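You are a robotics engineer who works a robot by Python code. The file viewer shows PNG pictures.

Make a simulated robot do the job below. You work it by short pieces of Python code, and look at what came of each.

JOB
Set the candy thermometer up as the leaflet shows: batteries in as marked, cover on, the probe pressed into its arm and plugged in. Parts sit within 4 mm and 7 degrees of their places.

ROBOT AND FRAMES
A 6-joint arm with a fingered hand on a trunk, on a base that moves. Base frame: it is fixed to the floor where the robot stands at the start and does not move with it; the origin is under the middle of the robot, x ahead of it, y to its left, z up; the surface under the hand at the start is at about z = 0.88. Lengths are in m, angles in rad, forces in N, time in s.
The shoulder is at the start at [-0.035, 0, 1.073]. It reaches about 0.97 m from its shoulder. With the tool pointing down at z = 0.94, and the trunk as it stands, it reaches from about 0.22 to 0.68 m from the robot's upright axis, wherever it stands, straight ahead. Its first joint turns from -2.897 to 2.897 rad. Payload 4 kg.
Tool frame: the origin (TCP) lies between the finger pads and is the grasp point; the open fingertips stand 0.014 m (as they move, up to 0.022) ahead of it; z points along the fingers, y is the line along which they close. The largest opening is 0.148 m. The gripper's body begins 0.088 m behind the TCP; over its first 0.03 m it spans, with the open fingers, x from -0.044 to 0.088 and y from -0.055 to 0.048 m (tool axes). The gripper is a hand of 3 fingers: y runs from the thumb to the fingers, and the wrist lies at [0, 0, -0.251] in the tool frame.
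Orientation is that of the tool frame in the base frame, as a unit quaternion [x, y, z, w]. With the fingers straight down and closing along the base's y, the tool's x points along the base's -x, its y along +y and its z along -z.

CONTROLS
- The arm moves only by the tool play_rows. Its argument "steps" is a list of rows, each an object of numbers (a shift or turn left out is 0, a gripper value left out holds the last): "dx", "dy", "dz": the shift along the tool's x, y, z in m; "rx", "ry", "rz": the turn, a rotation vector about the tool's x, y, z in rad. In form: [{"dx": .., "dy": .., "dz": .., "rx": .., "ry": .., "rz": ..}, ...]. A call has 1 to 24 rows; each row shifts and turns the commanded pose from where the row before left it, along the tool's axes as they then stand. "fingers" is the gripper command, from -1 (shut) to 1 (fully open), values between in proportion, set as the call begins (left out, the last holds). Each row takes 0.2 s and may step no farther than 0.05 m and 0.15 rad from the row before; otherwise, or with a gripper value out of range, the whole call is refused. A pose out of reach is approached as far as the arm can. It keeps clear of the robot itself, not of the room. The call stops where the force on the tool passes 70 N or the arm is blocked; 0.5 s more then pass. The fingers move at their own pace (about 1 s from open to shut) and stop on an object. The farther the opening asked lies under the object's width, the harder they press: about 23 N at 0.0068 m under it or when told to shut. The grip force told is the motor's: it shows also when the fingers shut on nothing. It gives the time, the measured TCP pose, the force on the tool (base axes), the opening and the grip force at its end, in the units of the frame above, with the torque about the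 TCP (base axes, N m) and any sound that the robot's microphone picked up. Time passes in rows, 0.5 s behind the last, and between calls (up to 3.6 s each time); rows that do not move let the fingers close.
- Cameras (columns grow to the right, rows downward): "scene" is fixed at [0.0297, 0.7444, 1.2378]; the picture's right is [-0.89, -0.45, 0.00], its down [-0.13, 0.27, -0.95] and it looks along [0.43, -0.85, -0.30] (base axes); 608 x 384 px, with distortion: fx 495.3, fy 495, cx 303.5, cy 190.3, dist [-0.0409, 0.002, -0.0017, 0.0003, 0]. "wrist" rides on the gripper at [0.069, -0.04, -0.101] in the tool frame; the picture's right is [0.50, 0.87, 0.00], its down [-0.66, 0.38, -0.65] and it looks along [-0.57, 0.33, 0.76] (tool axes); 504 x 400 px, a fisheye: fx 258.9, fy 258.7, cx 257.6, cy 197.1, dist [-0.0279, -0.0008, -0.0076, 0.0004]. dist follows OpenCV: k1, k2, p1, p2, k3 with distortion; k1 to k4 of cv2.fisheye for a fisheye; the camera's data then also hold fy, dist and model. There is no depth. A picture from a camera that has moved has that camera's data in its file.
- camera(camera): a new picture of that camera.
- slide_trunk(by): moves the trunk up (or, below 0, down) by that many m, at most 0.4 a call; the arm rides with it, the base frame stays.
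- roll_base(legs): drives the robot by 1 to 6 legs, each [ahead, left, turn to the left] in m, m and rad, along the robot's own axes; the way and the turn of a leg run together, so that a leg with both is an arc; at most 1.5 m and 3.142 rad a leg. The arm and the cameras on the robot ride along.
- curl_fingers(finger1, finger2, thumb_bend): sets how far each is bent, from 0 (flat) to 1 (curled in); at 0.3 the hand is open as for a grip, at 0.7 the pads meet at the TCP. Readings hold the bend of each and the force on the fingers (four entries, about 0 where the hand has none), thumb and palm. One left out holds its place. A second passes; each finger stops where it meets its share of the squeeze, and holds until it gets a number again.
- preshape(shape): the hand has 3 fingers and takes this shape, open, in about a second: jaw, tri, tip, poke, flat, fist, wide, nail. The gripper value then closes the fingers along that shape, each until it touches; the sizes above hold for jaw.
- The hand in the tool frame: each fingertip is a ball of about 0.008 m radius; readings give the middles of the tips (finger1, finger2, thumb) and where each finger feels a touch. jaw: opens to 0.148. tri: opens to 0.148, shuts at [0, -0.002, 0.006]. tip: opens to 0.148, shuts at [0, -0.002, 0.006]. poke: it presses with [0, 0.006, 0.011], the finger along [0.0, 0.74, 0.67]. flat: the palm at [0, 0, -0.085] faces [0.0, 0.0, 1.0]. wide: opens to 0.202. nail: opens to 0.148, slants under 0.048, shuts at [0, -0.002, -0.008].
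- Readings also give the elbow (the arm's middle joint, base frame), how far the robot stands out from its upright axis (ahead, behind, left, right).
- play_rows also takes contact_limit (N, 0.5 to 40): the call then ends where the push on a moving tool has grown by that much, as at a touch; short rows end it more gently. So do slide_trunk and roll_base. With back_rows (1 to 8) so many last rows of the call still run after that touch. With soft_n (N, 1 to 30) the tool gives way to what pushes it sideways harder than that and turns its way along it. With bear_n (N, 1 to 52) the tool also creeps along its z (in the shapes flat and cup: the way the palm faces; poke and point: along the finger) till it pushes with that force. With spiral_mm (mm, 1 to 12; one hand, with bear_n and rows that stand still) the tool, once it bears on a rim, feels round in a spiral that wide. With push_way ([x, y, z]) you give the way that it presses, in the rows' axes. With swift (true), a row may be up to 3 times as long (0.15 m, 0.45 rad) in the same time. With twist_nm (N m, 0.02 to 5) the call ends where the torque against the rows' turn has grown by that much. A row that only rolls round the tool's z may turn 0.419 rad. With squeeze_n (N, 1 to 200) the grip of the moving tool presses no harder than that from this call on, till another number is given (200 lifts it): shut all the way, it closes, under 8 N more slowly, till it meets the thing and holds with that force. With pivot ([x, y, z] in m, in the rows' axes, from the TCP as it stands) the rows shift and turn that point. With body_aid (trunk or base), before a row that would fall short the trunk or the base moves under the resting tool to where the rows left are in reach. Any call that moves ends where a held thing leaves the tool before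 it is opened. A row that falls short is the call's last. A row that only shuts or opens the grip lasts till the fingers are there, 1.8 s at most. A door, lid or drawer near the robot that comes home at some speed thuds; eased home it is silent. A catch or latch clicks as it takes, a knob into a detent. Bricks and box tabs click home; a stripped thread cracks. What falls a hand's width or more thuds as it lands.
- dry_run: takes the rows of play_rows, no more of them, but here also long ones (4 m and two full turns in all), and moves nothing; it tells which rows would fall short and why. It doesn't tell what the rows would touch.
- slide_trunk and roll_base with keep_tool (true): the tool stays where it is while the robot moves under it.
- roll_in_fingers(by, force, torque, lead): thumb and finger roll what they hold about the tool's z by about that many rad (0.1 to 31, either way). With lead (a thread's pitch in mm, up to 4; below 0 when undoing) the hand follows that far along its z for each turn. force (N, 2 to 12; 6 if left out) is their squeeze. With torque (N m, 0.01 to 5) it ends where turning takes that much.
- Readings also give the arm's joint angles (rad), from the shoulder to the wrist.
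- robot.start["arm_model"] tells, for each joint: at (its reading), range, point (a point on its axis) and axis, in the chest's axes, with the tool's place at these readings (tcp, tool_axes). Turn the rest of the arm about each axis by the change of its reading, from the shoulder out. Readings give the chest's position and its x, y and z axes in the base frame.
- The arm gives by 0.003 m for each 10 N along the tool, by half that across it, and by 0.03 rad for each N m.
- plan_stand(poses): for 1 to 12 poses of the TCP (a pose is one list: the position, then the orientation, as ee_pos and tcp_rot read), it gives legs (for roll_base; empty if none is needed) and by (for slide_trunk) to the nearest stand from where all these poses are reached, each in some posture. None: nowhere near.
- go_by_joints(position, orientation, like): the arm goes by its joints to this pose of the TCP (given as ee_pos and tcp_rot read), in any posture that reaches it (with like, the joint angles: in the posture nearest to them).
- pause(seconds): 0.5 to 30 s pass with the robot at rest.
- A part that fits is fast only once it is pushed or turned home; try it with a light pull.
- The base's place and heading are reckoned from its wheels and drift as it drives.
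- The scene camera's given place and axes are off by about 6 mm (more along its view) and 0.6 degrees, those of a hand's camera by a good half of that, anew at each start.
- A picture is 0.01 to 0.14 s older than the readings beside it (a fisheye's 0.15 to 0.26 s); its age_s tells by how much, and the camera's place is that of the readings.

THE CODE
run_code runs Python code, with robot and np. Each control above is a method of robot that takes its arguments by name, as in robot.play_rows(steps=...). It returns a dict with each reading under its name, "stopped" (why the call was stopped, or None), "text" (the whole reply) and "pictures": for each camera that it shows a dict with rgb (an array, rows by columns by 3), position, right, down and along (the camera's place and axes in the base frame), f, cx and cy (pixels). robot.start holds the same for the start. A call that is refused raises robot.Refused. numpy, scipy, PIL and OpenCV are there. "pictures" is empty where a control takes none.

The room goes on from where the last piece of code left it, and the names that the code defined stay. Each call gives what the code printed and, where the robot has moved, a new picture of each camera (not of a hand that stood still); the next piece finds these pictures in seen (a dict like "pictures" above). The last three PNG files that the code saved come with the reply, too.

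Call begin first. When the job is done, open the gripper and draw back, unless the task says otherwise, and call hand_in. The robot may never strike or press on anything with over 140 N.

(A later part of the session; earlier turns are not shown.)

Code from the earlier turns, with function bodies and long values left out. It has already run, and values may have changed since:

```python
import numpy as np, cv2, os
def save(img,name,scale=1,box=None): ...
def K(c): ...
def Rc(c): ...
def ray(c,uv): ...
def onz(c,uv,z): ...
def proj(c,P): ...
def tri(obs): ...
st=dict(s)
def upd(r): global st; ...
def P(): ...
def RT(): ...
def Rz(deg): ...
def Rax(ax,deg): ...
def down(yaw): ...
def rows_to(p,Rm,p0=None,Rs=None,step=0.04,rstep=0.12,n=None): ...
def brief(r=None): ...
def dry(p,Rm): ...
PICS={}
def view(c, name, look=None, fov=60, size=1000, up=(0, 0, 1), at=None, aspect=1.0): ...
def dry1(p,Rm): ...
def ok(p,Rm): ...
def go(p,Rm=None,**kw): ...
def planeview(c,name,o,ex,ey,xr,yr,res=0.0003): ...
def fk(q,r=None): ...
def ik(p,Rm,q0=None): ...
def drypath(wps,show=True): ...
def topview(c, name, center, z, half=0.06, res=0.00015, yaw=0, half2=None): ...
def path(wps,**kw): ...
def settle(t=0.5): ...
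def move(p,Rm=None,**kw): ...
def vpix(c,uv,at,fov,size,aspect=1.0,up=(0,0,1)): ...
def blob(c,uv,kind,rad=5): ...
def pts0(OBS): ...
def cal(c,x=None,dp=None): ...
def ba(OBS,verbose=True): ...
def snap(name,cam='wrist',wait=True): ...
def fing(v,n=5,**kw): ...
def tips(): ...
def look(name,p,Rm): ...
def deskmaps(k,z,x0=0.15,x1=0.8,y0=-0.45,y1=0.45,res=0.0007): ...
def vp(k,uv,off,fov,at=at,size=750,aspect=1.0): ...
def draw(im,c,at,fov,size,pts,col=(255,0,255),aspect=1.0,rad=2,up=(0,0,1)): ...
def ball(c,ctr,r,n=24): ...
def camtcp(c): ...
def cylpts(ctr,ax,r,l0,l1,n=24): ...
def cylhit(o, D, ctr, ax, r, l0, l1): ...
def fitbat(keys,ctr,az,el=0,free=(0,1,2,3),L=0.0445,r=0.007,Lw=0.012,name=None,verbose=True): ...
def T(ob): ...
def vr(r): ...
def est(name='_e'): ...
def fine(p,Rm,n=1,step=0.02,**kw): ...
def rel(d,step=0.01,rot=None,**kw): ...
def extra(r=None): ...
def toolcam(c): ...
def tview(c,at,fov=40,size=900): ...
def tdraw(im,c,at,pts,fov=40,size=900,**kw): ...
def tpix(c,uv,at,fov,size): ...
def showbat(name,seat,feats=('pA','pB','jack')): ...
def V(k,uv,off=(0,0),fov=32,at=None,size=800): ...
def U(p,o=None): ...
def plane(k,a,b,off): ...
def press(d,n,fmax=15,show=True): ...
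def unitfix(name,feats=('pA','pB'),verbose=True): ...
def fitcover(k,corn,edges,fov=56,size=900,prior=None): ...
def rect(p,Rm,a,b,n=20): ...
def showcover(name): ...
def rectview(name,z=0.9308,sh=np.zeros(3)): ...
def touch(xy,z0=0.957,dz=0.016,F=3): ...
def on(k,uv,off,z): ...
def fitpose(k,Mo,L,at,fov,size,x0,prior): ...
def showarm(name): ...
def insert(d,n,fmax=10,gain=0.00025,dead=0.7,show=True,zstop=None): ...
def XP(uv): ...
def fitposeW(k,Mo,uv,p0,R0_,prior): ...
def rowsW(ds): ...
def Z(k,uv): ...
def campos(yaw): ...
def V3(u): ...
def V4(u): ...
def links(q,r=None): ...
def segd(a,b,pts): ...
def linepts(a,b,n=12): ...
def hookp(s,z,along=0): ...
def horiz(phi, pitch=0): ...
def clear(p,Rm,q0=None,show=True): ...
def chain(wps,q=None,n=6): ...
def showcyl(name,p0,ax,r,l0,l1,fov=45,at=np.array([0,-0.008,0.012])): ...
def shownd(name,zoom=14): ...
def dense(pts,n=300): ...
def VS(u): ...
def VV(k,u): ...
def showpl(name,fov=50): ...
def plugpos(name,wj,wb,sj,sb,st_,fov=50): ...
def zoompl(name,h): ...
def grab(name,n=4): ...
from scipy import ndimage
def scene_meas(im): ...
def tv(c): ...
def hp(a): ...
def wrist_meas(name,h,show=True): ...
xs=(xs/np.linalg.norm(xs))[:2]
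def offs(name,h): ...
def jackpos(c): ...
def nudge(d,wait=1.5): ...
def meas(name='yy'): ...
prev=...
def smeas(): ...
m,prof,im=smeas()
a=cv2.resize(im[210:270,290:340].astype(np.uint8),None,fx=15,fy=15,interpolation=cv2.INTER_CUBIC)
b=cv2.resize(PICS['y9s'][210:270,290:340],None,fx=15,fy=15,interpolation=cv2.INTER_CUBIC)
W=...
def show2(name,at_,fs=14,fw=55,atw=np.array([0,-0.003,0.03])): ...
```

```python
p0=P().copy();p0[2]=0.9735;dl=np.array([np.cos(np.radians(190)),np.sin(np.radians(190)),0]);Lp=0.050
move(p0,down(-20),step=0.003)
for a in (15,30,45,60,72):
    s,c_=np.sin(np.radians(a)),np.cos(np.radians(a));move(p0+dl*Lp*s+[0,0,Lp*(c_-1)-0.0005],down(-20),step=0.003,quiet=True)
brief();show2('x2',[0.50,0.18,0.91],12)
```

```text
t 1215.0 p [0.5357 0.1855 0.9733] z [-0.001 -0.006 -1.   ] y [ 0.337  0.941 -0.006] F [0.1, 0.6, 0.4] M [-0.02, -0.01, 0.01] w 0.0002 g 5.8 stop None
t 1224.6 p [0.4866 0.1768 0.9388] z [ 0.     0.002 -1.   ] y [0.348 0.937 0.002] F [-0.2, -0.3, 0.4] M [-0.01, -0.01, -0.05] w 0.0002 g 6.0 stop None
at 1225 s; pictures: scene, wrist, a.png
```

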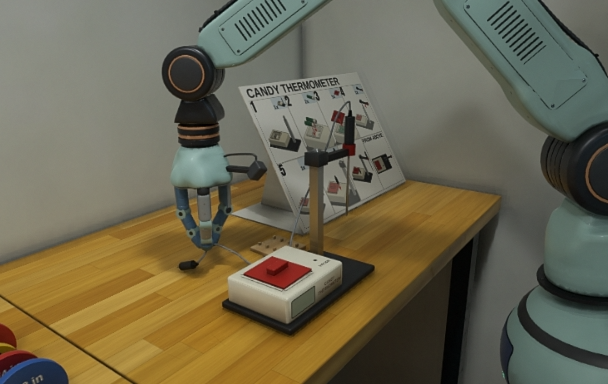

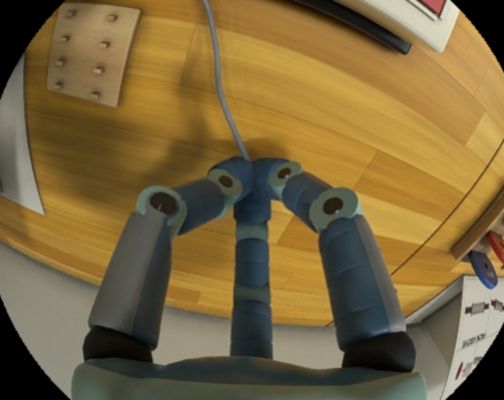

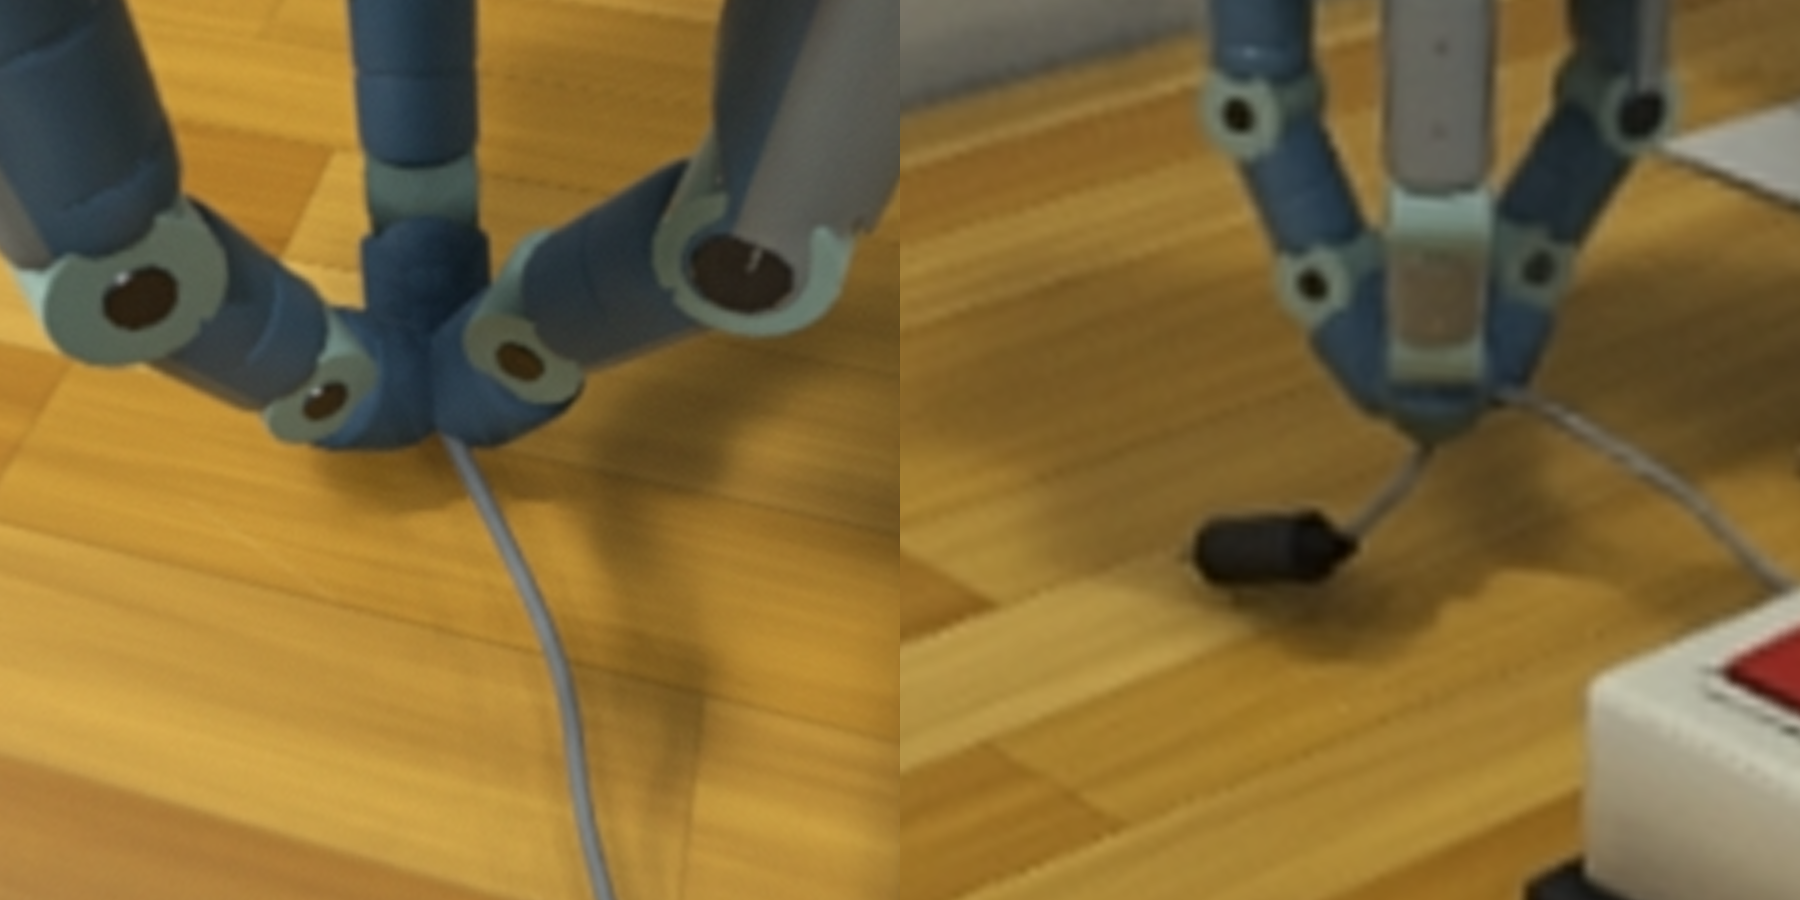

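```python
sc=PICS['x2s'];OFFS=np.array([3.4,0.85])
for z in (0.887,0.892): print(onz(sc,vpix(sc,(452,545),[0.50,0.18,0.91],12,900)-OFFS,z))
print('tcp px',vpix(sc,(533,400),[0.50,0.18,0.91],12,900)-OFFS,proj(sc,P()+[0,0,-0.006]))
rel([0.018,0.004,-0.004],step=0.002);settle(2)
show2('x3',[0.50,0.18,0.91],12)
```

```text
[0.511  0.1745 0.887 ]
[0.5041 0.1826 0.892 ]
tcp px [202.6969 244.4131] [203.7318 239.5993]
t 1227.3 p [0.5043 0.1799 0.9347] z [-0.002  0.002 -1.   ] y [0.348 0.937 0.002] F [0.4, 0.3, -1.0] M [0.02, 0.03, 0.01] w 0.0002 g 6.3 stop None
at 1230 s; pictures: scene, wrist, a.png
```

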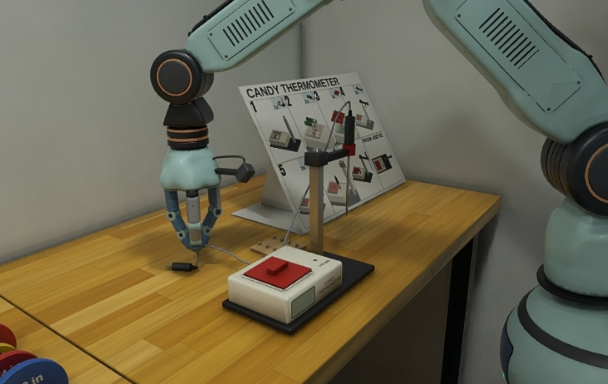

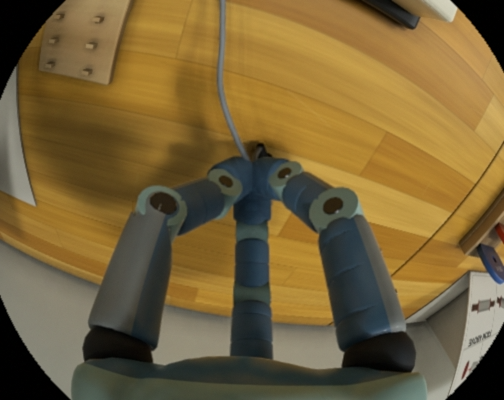

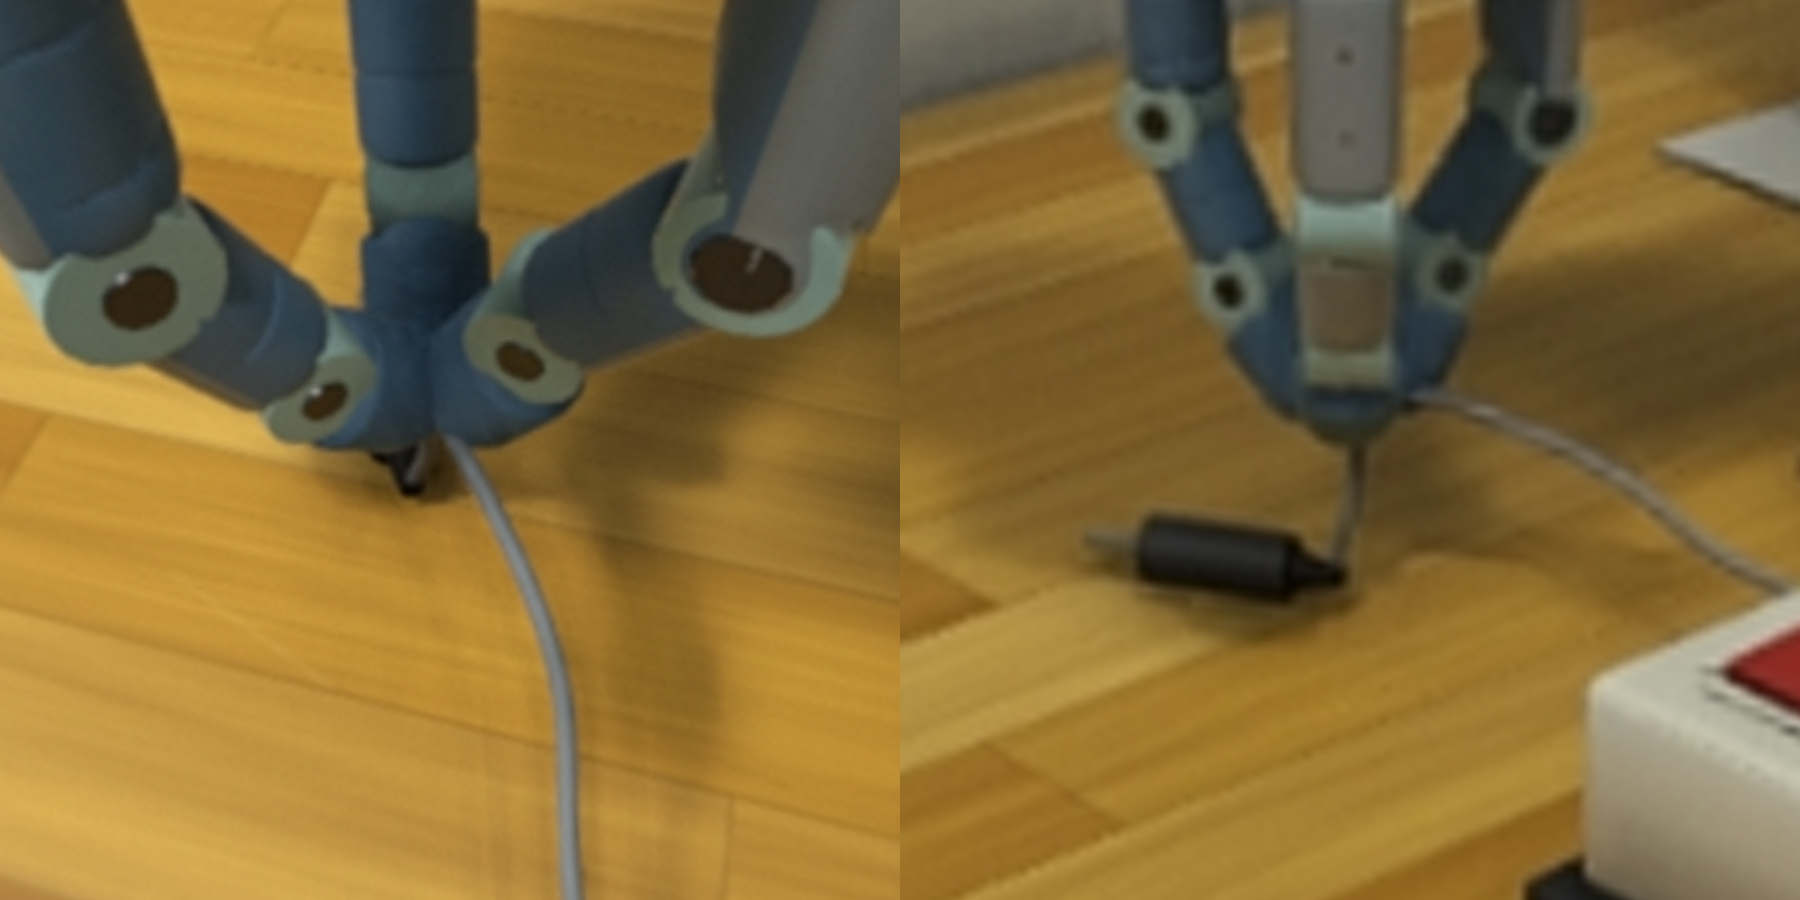

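```python
r=fing(vr(0.024),5);settle(1.0)
show2('x4',[0.50,0.18,0.91],12)
```

```text
at 1235 s; pictures: scene, wrist, a.png
```

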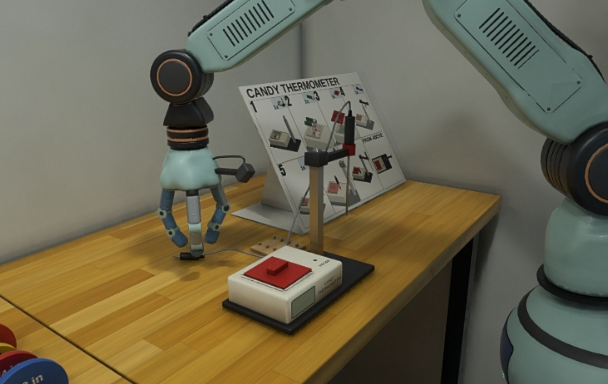

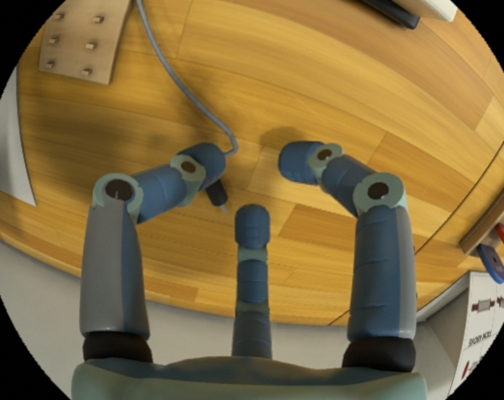

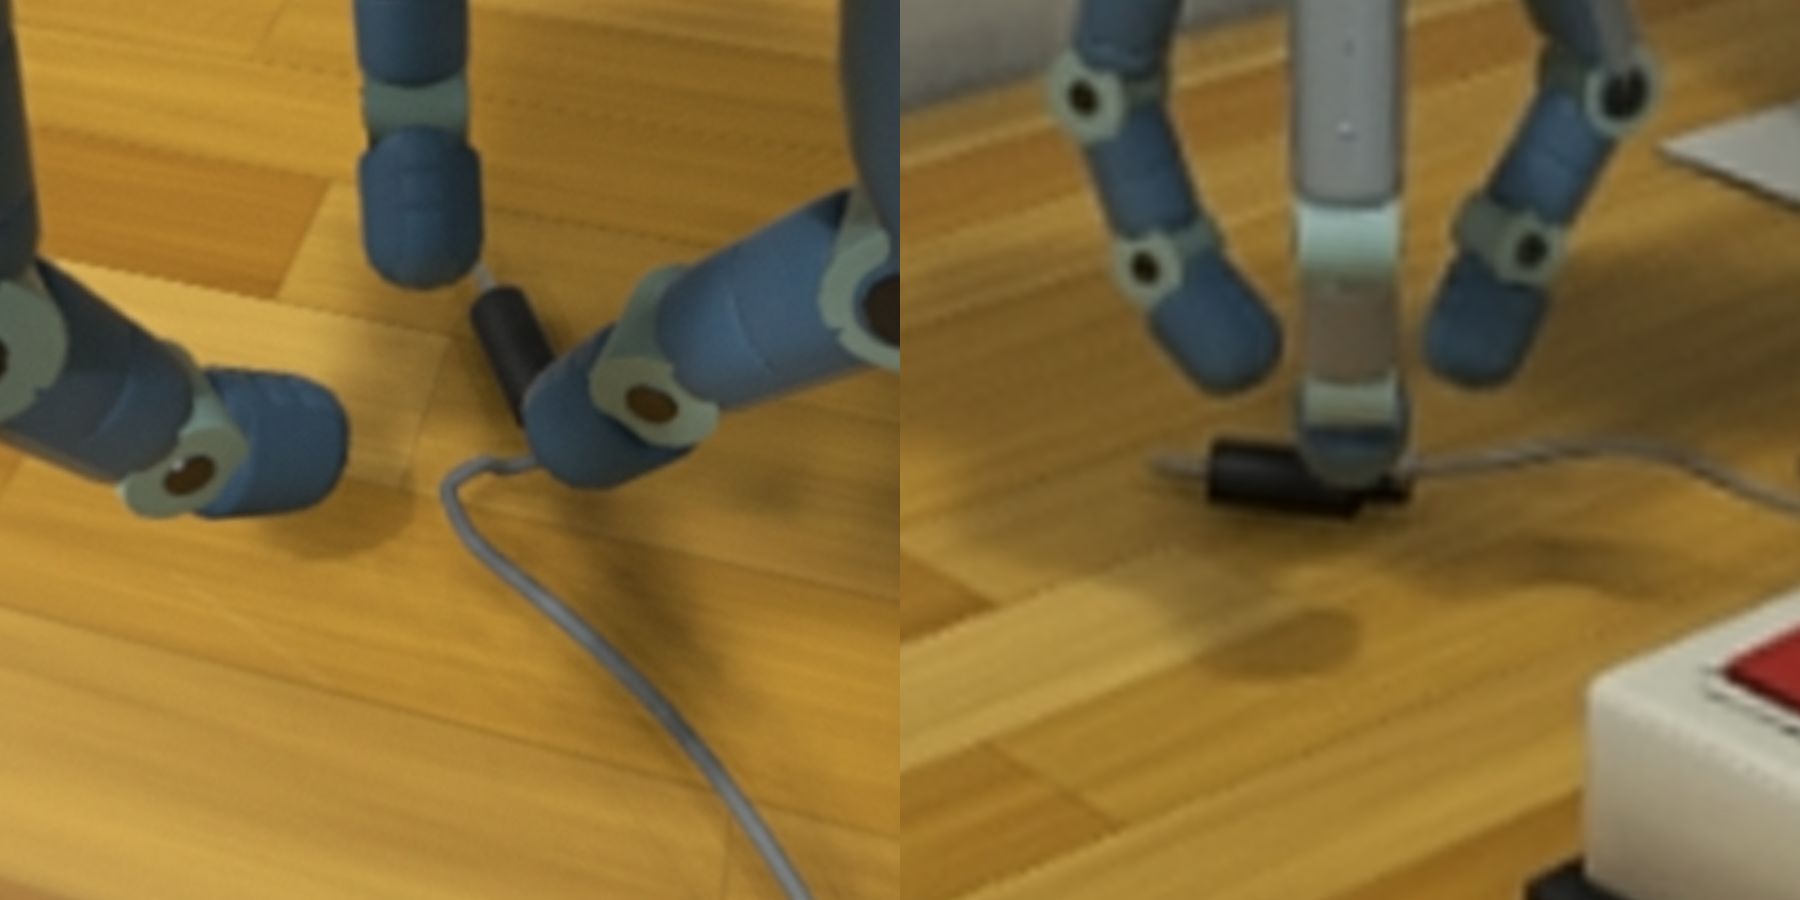

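```python
rel([0,0,0.02],step=0.01);r=fing(vr(0.06),5)
PL=np.array([0.525,0.15,0.887])
look('w1',[0.54,0.155,0.94],down(-20));look('w2',[0.525,0.14,0.94],down(-110))
ims=[view(cal(PICS[k]),None,at=PL,fov=40,size=900) for k in ('w1','w2')];save(np.hstack(ims),'a.png')
ims=[topview(cal(PICS[k]),None,PL,0.8865,half=0.045,res=0.0001,yaw=0,half2=0.045) for k in ('w1','w2')];save(np.hstack(ims),'b.png')
```

```text
t 1239.6 p [0.5029 0.1823 0.955 ] z [ 0.     0.002 -1.   ] y [0.348 0.937 0.002] F [-0.3, 0.4, 0.3] M [-0.01, -0.02, 0.01] w 0.0312 g 0.1 stop None
t 1243.1 p [0.5409 0.1525 0.9407] z [-0.002 -0.012 -1.   ] y [ 0.341  0.94  -0.012] F [-0.1, 0.3, -0.4] M [-0.03, -0.02, 0.01] w 0.1023 g 0.0 stop None
t 1247.1 p [0.5226 0.1403 0.9377] z [-0.001  0.002 -1.   ] y [ 0.939 -0.344 -0.002] F [0.1, 0.0, -0.3] M [-0.02, -0.03, -0.01] w 0.1023 g 0.1 stop None
at 1247 s; pictures: scene, wrist, a.png, b.png
```

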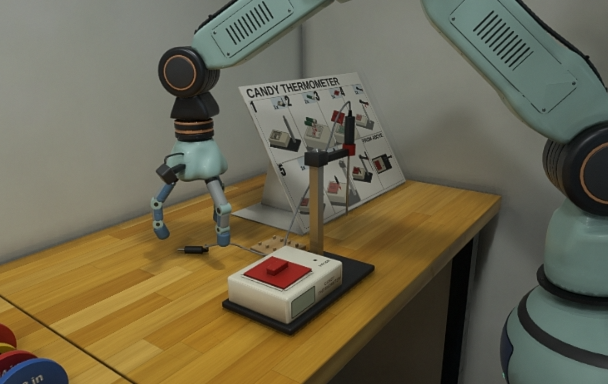

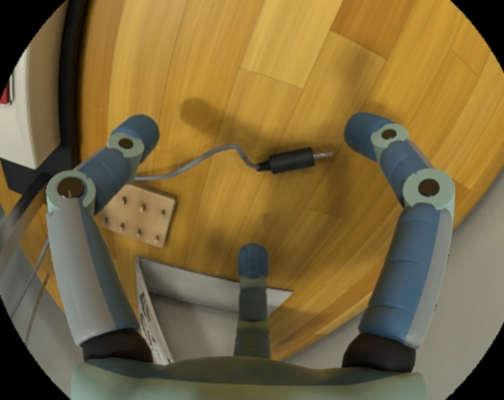

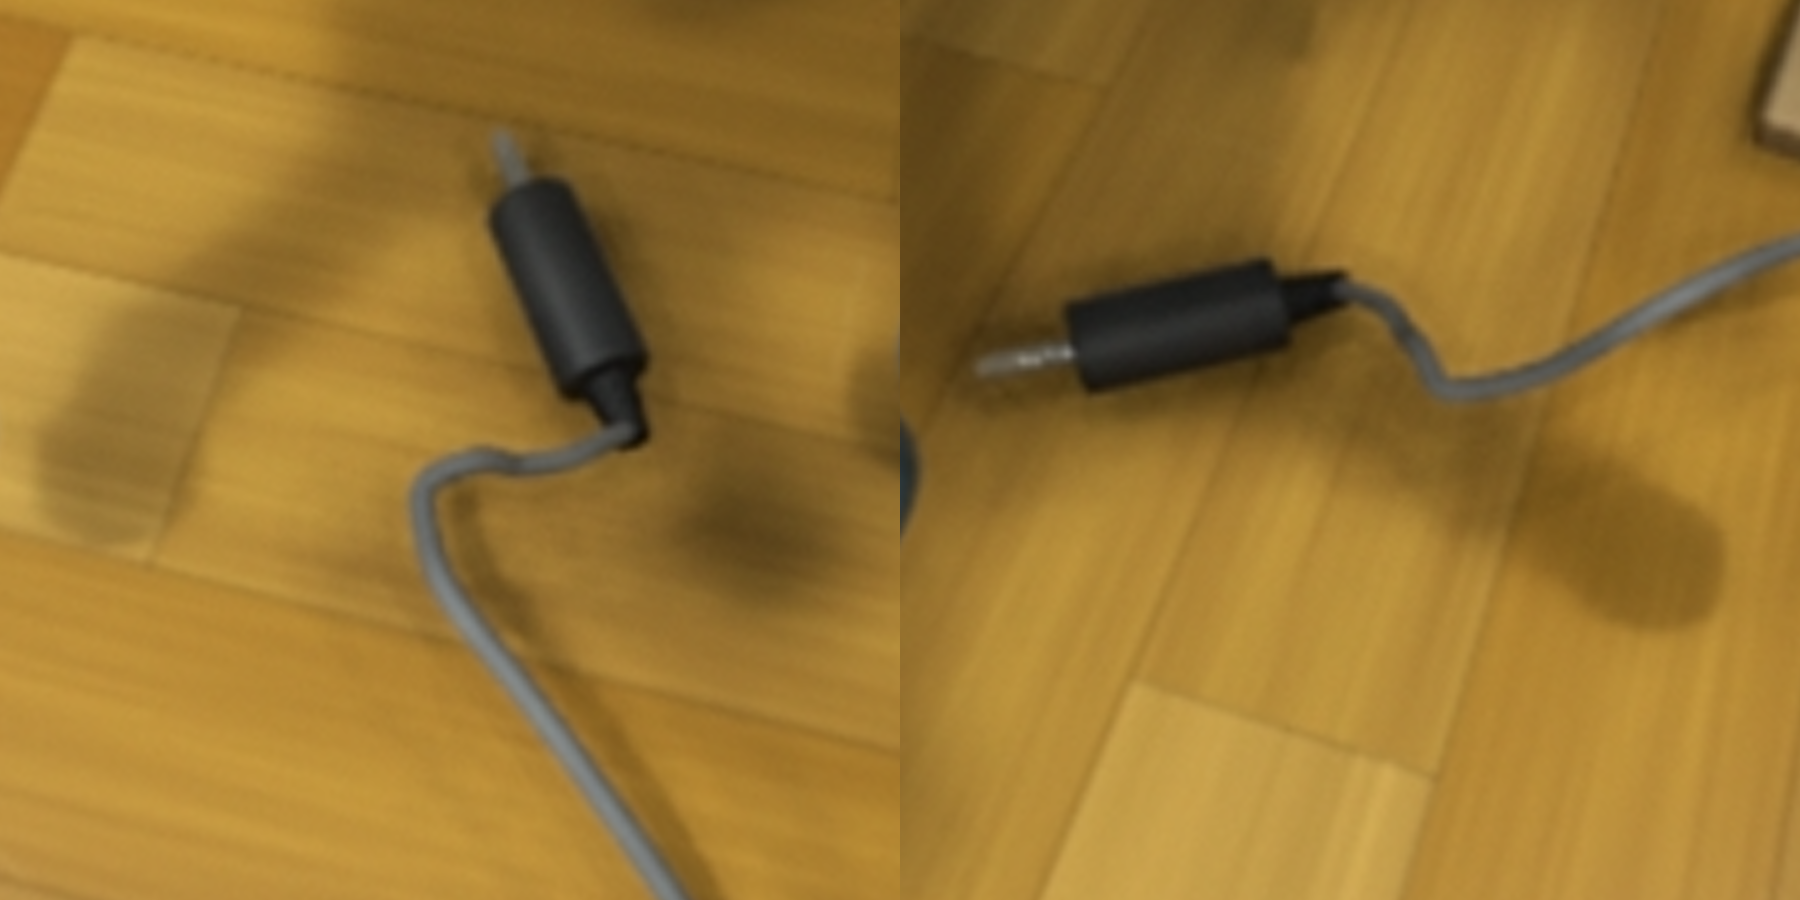

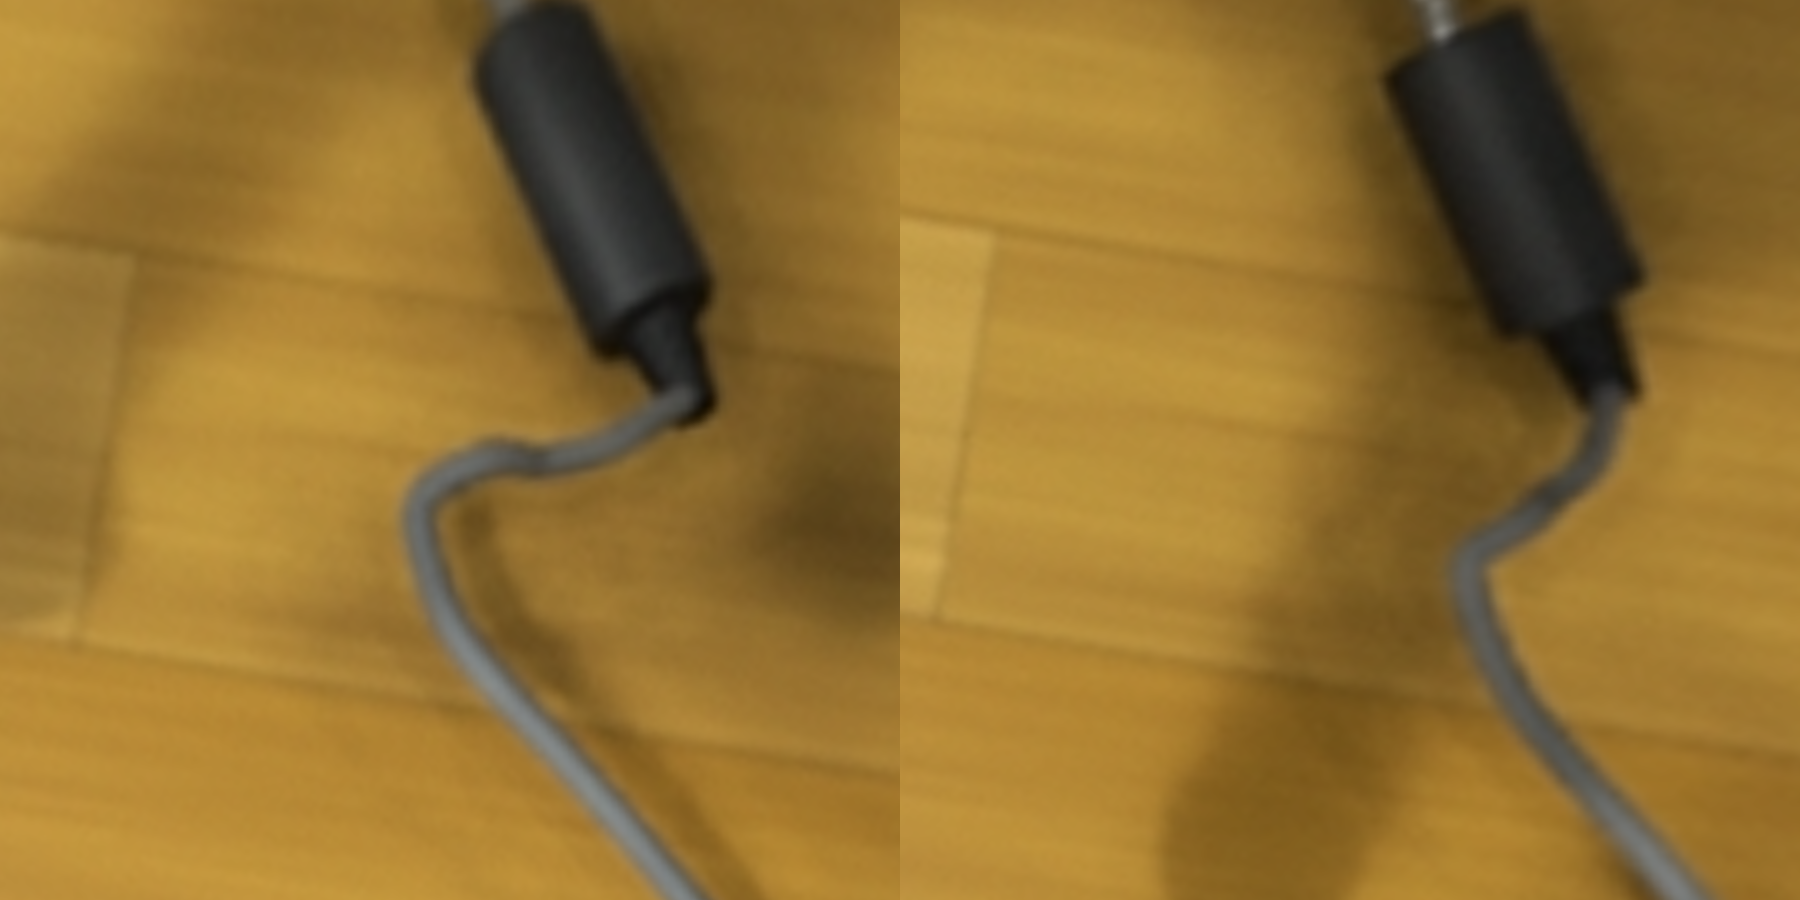

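```python
print(P(), RT())
```

```text
[0.5226 0.1403 0.9377] [[ 0.3438  0.939  -0.0011]
 [ 0.939  -0.3438  0.0016]
 [ 0.0011 -0.0016 -1.    ]]
at 1247 s; pictures: none, as the robot has not moved
```

```python
snap('s0','scene'); snap('w3','wrist')
save(PICS['s0']['rgb'],'s0.png',scale=2)
save(PICS['w3']['rgb'],'w3.png',scale=2)
print(st.keys())
print(robot.start['arm_model'])
```

```text
dict_keys(['stopped', 'text', 'time', 'ee_pos', 'tcp_rot', 'ft_force', 'mean force', 'moment', 'gripper_width', 'grip_force', 'shape', 'bend', 'finger forces', 'fingertips', 'joint angles', 'elbow', 'trunk travel left (down, up)', 'robot x, y, heading', 'stands out', 'chest position', 'chest axes', 'pictures'])
{'at': [-0.5709, -0.03002, 0.0, 1.60832, -0.09268, 1.42052, -0.99257], 'range': [[-2.86234, 2.86234], [-1.46608, 2.05949], [0.0, 0.0], [0.03491, 2.56563], [-2.86234, 2.86234], [-2.00713, 2.00713], [-3.00197, 3.00197]], 'point': [[0.03, 0.0, -0.1675], [0.03, 0.0, 0.0], [0.0272, -0.0018, 0.1123], [0.0525, 0.0145, 0.3754], [0.1458, 0.0744, 0.4126], [0.3436, 0.2014, 0.4108], [0.3554, 0.2013, 0.3418]], 'axis': [[0.0, 0.0, -1.0], [-0.5403, 0.8415, 0.0], [0.0, 0.0, 0.0], [-0.5403, 0.8415, 0.0], [0.8414, 0.5403, -0.0075], [-0.5386, 0.8375, -0.0925], [0.1691, -0.0001, -0.9856]], 'slides': [False, False, False, False, False, False, False], 'tcp': [0.386, 0.2013, 0.1637], 'tool_axes': [[-0.9856, 0.0002, -0.1691], [0.0002, 1.0, 0.0], [0.1691, -0.0001, -0.9856]]}
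at 1248 s; pictures: scene, wrist, s0.png, w3.png
```

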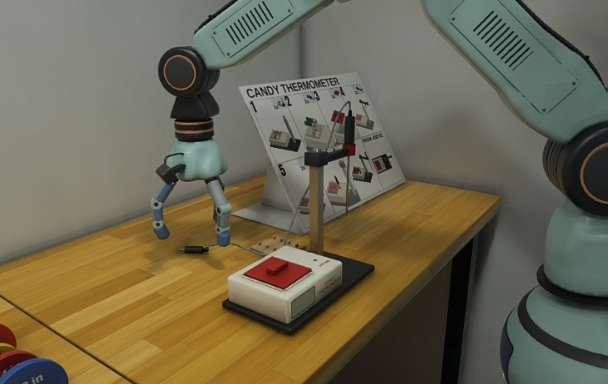

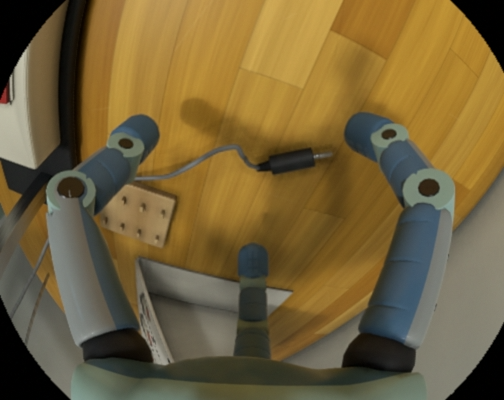

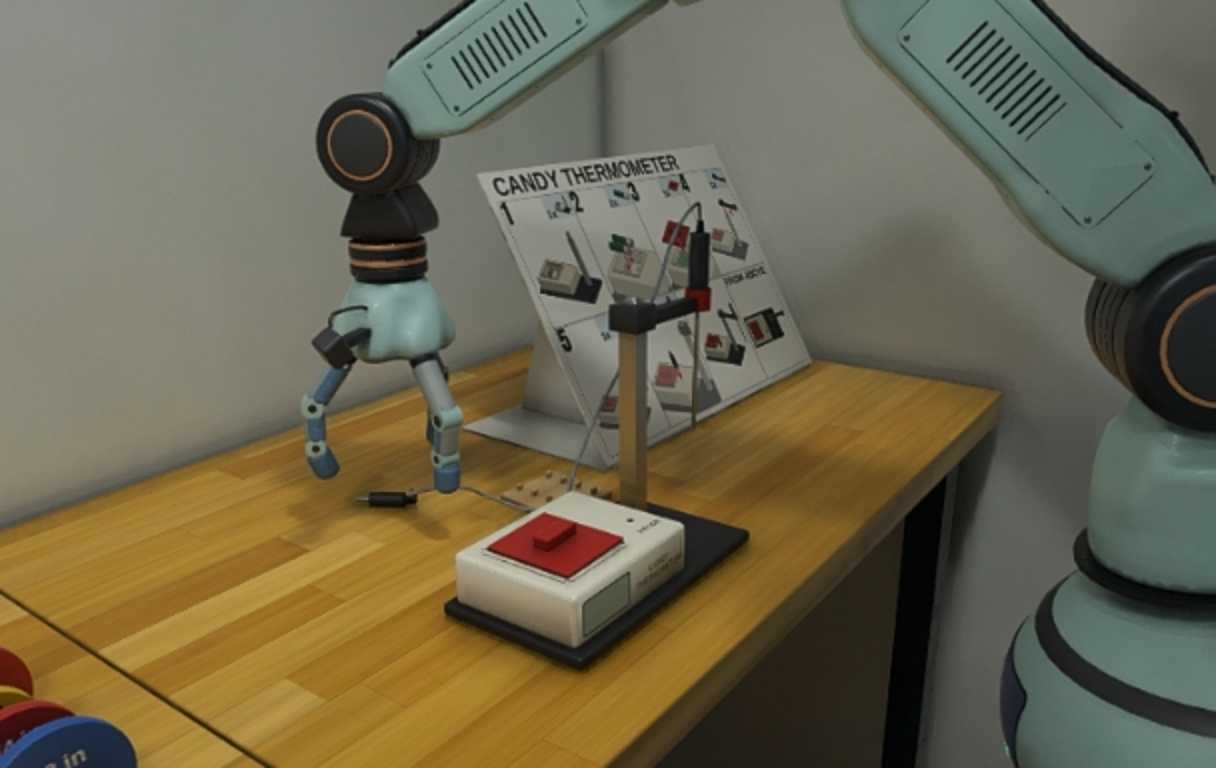

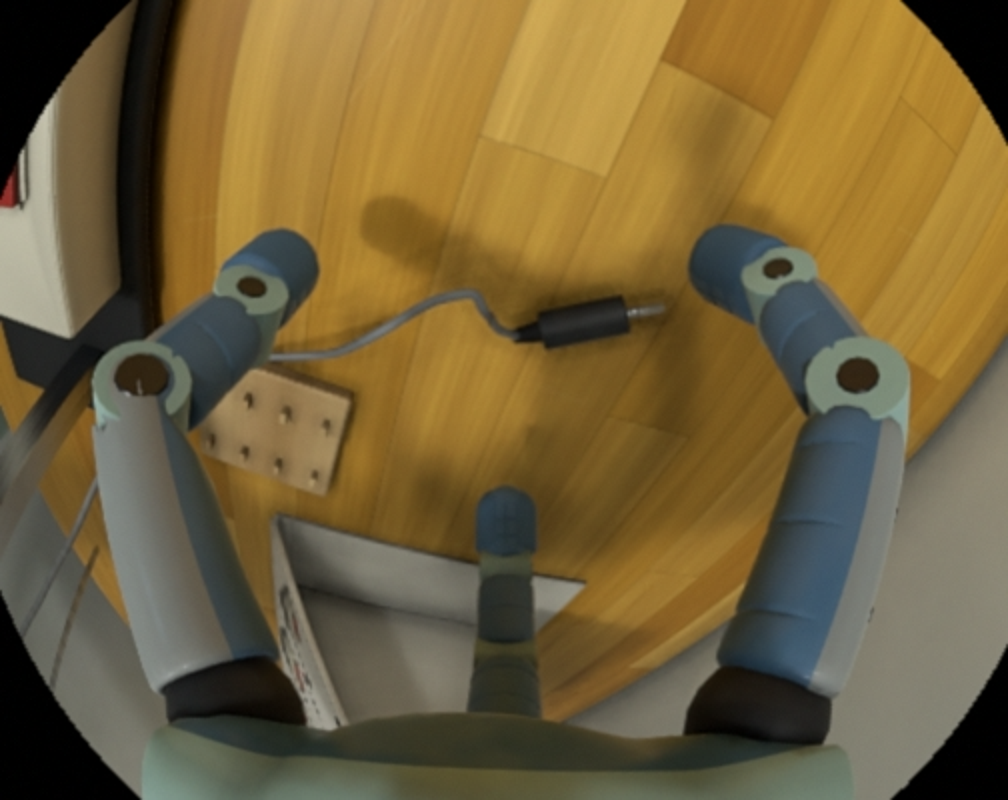

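```python
print(st['bend'], st['fingertips'], st['finger forces'])
def tt():
    r=st
    T_=np.array([r['fingertips'][k] for k in r['fingertips']]) if isinstance(r['fingertips'],dict) else np.array(r['fingertips'])
    return T_
print(tt())
tips()
r=robot.curl_fingers(finger1=0.3,finger2=0.6,thumb_bend=0.6); upd(r); print(r['text'])
```

```text
[0.42, 0.42, 0.43] [[0.0521, 0.0298, 0.0062], [-0.0522, 0.0305, 0.0058], [0.0, -0.0601, 0.0062]] [0.1, 0.0, 0.0, 0.0, 0.0, 0.1]
[[ 0.0521  0.0298  0.0062]
 [-0.0522  0.0305  0.0058]
 [ 0.     -0.0601  0.0062]]
w 0.1023 bend [0.42, 0.42, 0.43] tips [[0.0521, 0.0298, 0.0062], [-0.0522, 0.0305, 0.0058], [0.0, -0.0601, 0.0062]] ff [0.1, 0.0, 0.0, 0.0, 0.0, 0.1] g 0.1
time: 1249.3
ee_pos: [0.5226, 0.1403, 0.9377]
tcp_rot: [0.819, 0.574, 0.0, -0.001]
ft_force: [0.0, 0.7, 0.5]
mean force: [0.06, 0.08, -0.16]
moment: [-0.02, -0.02, 0.01]
gripper_width: 0.0739
grip_force: 0.0
shape: fingers
bend: [0.4, 0.5, 0.54]
finger forces: [0.1, 0.1, 0.1, 0.0, 0.1, 0.1]
fingertips: [[0.0539, 0.0312, 0.0068], [-0.0379, 0.0217, 0.0064], [-0.0001, -0.0393, 0.0063]]
joint angles: [-0.258, 0.511, 0.0, 1.461, -0.049, 1.005, 0.63]
elbow: [0.2223, 0.0564, 1.3407]
trunk travel left (down, up): [-0.225, 0.092]
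robot x, y, heading: [-0.0025, 0.0015, -0.001]
stands out: [0.592, 0.302, 0.353, 0.26]
chest position: [-0.0645, 0.0009, 1.0782]
chest axes: [[0.9857, 0.0, -0.1686], [0.0, 1.0, 0.0], [0.1686, 0.0, 0.9857]]
at 1249 s; pictures: scene, wrist
```

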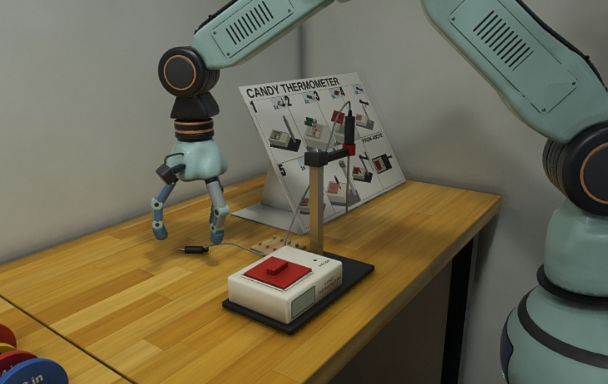

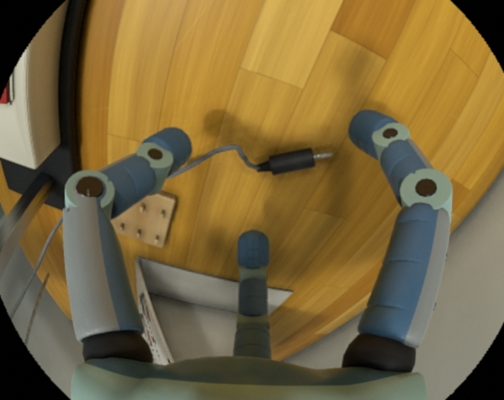

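```python
def fs():
    print('bend',st['bend'],'ff',st['finger forces'],'tips',np.round(tt()*1000,1).tolist(),'rho',np.round(np.hypot(tt()[:,0],tt()[:,1])*1000,1))
def curl(f1=None,f2=None,th=None,wait=0,show=True):
    kw={}
    if f1 is not None: kw['finger1']=float(f1)
    if f2 is not None: kw['finger2']=float(f2)
    if th is not None: kw['thumb_bend']=float(th)
    r=robot.curl_fingers(**kw); upd(r)
    if r['stopped']: print('STOP',r['stopped'])
    if wait: upd(robot.pause(seconds=wait))
    if show: fs()
upd(robot.pause(seconds=2)); fs()
upd(robot.pause(seconds=2)); fs()
curl(f2=0.65,th=0.65,wait=1)
curl(f2=0.68,th=0.68,wait=1)
curl(f2=0.70,th=0.70,wait=1)
```

```text
bend [0.38, 0.6, 0.6] ff [0.1, 0.0, 0.0, 0.1, 0.0, 0.1] tips [[57.9, 34.9, 7.4], [-23.8, 13.9, 6.3], [-0.3, -25.8, 6.7]] rho [67.6 27.6 25.8]
bend [0.34, 0.6, 0.6] ff [0.0, 0.0, 0.1, 0.1, 0.1, 0.0] tips [[64.0, 37.1, 7.6], [-23.8, 13.9, 6.3], [-0.3, -25.8, 6.7]] rho [74.  27.6 25.8]
bend [0.31, 0.65, 0.65] ff [0.0, 0.1, 0.0, 0.1, 0.0, 0.0] tips [[69.1, 40.2, 5.5], [-14.8, 9.5, 5.8], [-0.3, -16.3, 5.7]] rho [79.9 17.6 16.3]
bend [0.31, 0.68, 0.67] ff [0.1, 0.1, 0.1, 0.0, 0.0, 0.0] tips [[69.1, 40.2, 5.5], [-10.2, 5.8, 6.0], [0.3, -11.2, 6.1]] rho [79.9 11.7 11.2]
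bend [0.31, 0.69, 0.7] ff [0.1, 0.0, 0.0, 0.0, 0.0, 0.1] tips [[69.1, 40.2, 5.5], [-8.3, 4.1, 6.3], [0.8, -8.8, 6.1]] rho [79.9  9.3  8.8]
at 1259 s; pictures: scene, wrist
```

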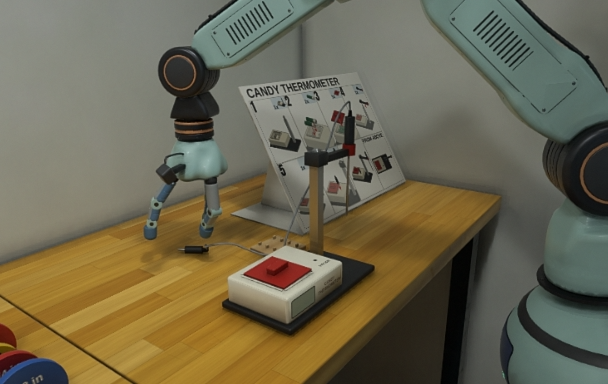

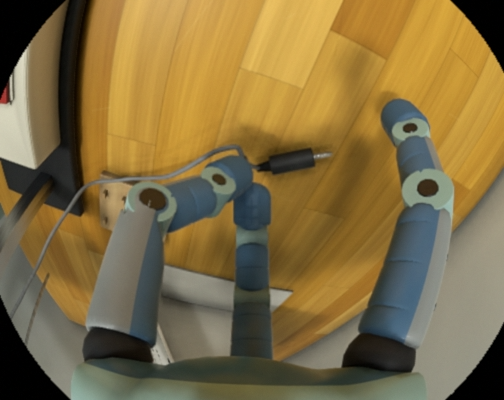

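```python
upd(robot.play_rows(steps=[{}],squeeze_n=200)); print(st['shape'])
curl(f1=0.42,f2=0.58,th=0.58,wait=1)
move(np.array([0.5525,0.1367,0.918]),down(-126)); settle(); brief(); fs()
snap('w4','wrist')
import inspect
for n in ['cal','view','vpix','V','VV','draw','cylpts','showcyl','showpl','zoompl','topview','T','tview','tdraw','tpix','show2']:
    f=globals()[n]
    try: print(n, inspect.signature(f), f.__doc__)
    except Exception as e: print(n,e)
```

```text
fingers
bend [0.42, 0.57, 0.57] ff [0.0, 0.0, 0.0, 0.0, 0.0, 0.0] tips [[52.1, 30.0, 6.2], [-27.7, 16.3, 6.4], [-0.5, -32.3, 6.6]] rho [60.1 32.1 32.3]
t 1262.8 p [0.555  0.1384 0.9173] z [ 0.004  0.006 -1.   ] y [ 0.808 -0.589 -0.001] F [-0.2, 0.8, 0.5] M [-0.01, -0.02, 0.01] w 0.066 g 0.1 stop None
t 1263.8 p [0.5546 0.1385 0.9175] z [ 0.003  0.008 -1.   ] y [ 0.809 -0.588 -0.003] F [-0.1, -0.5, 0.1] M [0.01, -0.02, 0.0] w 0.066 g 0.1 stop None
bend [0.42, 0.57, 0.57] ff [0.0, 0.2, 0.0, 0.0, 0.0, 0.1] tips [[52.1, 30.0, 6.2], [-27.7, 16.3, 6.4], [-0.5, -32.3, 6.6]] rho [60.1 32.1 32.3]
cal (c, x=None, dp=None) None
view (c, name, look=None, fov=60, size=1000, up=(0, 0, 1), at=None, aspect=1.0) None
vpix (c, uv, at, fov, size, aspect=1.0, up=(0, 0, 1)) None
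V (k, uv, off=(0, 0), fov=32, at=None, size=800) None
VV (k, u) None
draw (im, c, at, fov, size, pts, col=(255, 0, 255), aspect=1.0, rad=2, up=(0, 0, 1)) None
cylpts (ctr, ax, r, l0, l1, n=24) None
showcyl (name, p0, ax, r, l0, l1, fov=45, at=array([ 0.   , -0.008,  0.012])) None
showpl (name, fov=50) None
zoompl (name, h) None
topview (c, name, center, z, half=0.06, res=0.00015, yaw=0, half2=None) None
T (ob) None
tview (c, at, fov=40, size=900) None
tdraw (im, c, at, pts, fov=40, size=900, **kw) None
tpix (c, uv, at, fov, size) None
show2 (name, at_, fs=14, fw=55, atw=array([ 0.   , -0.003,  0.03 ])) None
at 1264 s; pictures: scene, wrist
```

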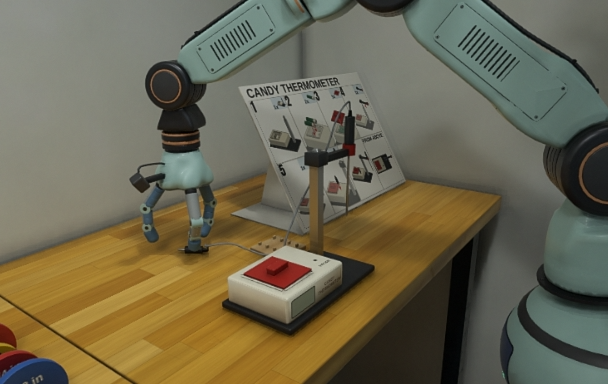

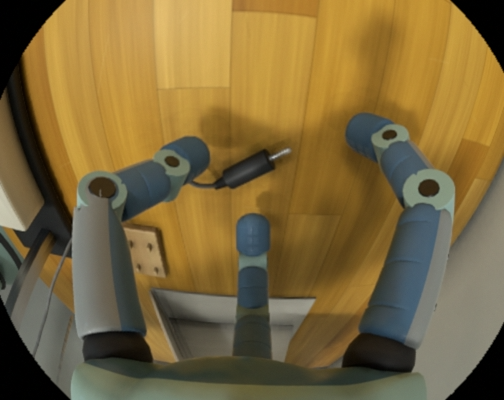

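```python
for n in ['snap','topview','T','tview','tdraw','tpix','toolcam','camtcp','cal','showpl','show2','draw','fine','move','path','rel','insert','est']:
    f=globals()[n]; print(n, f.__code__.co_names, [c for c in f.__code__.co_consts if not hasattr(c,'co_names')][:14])
print(type(PICS['w4']), PICS['w4'].keys())
```

```text
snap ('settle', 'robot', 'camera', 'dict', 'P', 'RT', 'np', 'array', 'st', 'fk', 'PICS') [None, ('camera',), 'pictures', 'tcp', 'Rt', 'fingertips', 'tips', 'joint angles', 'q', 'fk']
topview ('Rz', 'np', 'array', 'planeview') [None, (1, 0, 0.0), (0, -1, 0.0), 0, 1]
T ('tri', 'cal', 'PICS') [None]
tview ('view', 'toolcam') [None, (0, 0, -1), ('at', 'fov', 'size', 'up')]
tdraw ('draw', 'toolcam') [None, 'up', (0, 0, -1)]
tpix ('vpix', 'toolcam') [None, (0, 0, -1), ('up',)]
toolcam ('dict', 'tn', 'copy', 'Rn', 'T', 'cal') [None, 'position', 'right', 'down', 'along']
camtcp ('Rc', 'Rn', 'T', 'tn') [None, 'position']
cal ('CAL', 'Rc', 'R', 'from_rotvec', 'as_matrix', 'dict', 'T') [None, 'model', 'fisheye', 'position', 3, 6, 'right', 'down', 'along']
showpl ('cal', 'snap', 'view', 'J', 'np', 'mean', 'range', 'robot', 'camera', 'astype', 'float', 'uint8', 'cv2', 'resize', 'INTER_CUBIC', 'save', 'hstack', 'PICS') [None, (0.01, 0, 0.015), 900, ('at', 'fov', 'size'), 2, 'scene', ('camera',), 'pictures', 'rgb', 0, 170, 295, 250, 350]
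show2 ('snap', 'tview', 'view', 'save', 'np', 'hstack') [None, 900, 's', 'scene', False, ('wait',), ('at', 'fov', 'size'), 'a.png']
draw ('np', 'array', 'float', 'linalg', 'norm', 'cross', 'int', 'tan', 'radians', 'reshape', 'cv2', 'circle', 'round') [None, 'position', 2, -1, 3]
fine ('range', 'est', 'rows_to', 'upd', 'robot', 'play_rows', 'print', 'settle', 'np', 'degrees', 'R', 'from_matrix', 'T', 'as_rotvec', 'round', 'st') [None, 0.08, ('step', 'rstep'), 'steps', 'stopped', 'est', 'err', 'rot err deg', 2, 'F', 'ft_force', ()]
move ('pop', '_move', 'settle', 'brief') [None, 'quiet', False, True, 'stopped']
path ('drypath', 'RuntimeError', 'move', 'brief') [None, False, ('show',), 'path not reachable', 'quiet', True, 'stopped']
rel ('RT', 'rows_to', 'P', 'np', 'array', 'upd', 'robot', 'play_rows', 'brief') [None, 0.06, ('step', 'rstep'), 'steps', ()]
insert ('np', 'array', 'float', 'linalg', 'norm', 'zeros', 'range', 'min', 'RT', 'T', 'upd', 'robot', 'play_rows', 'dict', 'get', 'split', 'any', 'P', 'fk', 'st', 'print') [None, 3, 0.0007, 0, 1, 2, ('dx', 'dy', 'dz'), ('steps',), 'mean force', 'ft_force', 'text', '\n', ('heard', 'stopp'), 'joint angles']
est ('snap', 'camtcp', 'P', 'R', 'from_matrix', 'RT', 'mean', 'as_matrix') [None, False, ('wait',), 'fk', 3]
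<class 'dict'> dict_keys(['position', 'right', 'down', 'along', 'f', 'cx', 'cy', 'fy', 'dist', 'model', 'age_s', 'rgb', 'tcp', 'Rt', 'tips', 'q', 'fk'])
at 1264 s; pictures: none, as the robot has not moved
```

```python
import cv2
from scipy.spatial.transform import Rotation as R
def plugpts(rear,ax,n=28):
    ax=np.array(ax,float); ax/=np.linalg.norm(ax); rear=np.array(rear,float)
    u=np.cross(ax,[0.3,0.5,0.81]); u/=np.linalg.norm(u); v=np.cross(ax,u)
    t=np.linspace(0,2*np.pi,n,endpoint=False)
    ring=lambda s,r:[rear+ax*s+r*(np.cos(a)*u+np.sin(a)*v) for a in t]
    return np.array(ring(0,0.0065)+ring(0.03,0.0065)+[rear+ax*0.044,rear-ax*0.01,rear,rear+ax*0.03])
def showplug(names,rear,ax,fov=30,size=800,fn='a.png'):
    ims=[]
    at=np.array(rear)+np.array(ax)*0.017
    for k in names:
        c=cal(PICS[k])
        im=view(c,'_v.png',at=at,fov=fov,size=size)
        im=np.ascontiguousarray(np.array(im))
        draw(im,c,at,fov,size,plugpts(rear,ax),rad=1)
        ims.append(im)
    save(np.hstack(ims),fn)
PR=np.array([0.5385,0.1305,0.8865]); psi=24
axp=lambda d: np.array([np.cos(np.radians(d)),np.sin(np.radians(d)),0])
showplug(['w3','w4'],PR,axp(psi))
```

```text
at 1264 s; pictures: _v.png, a.png
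```

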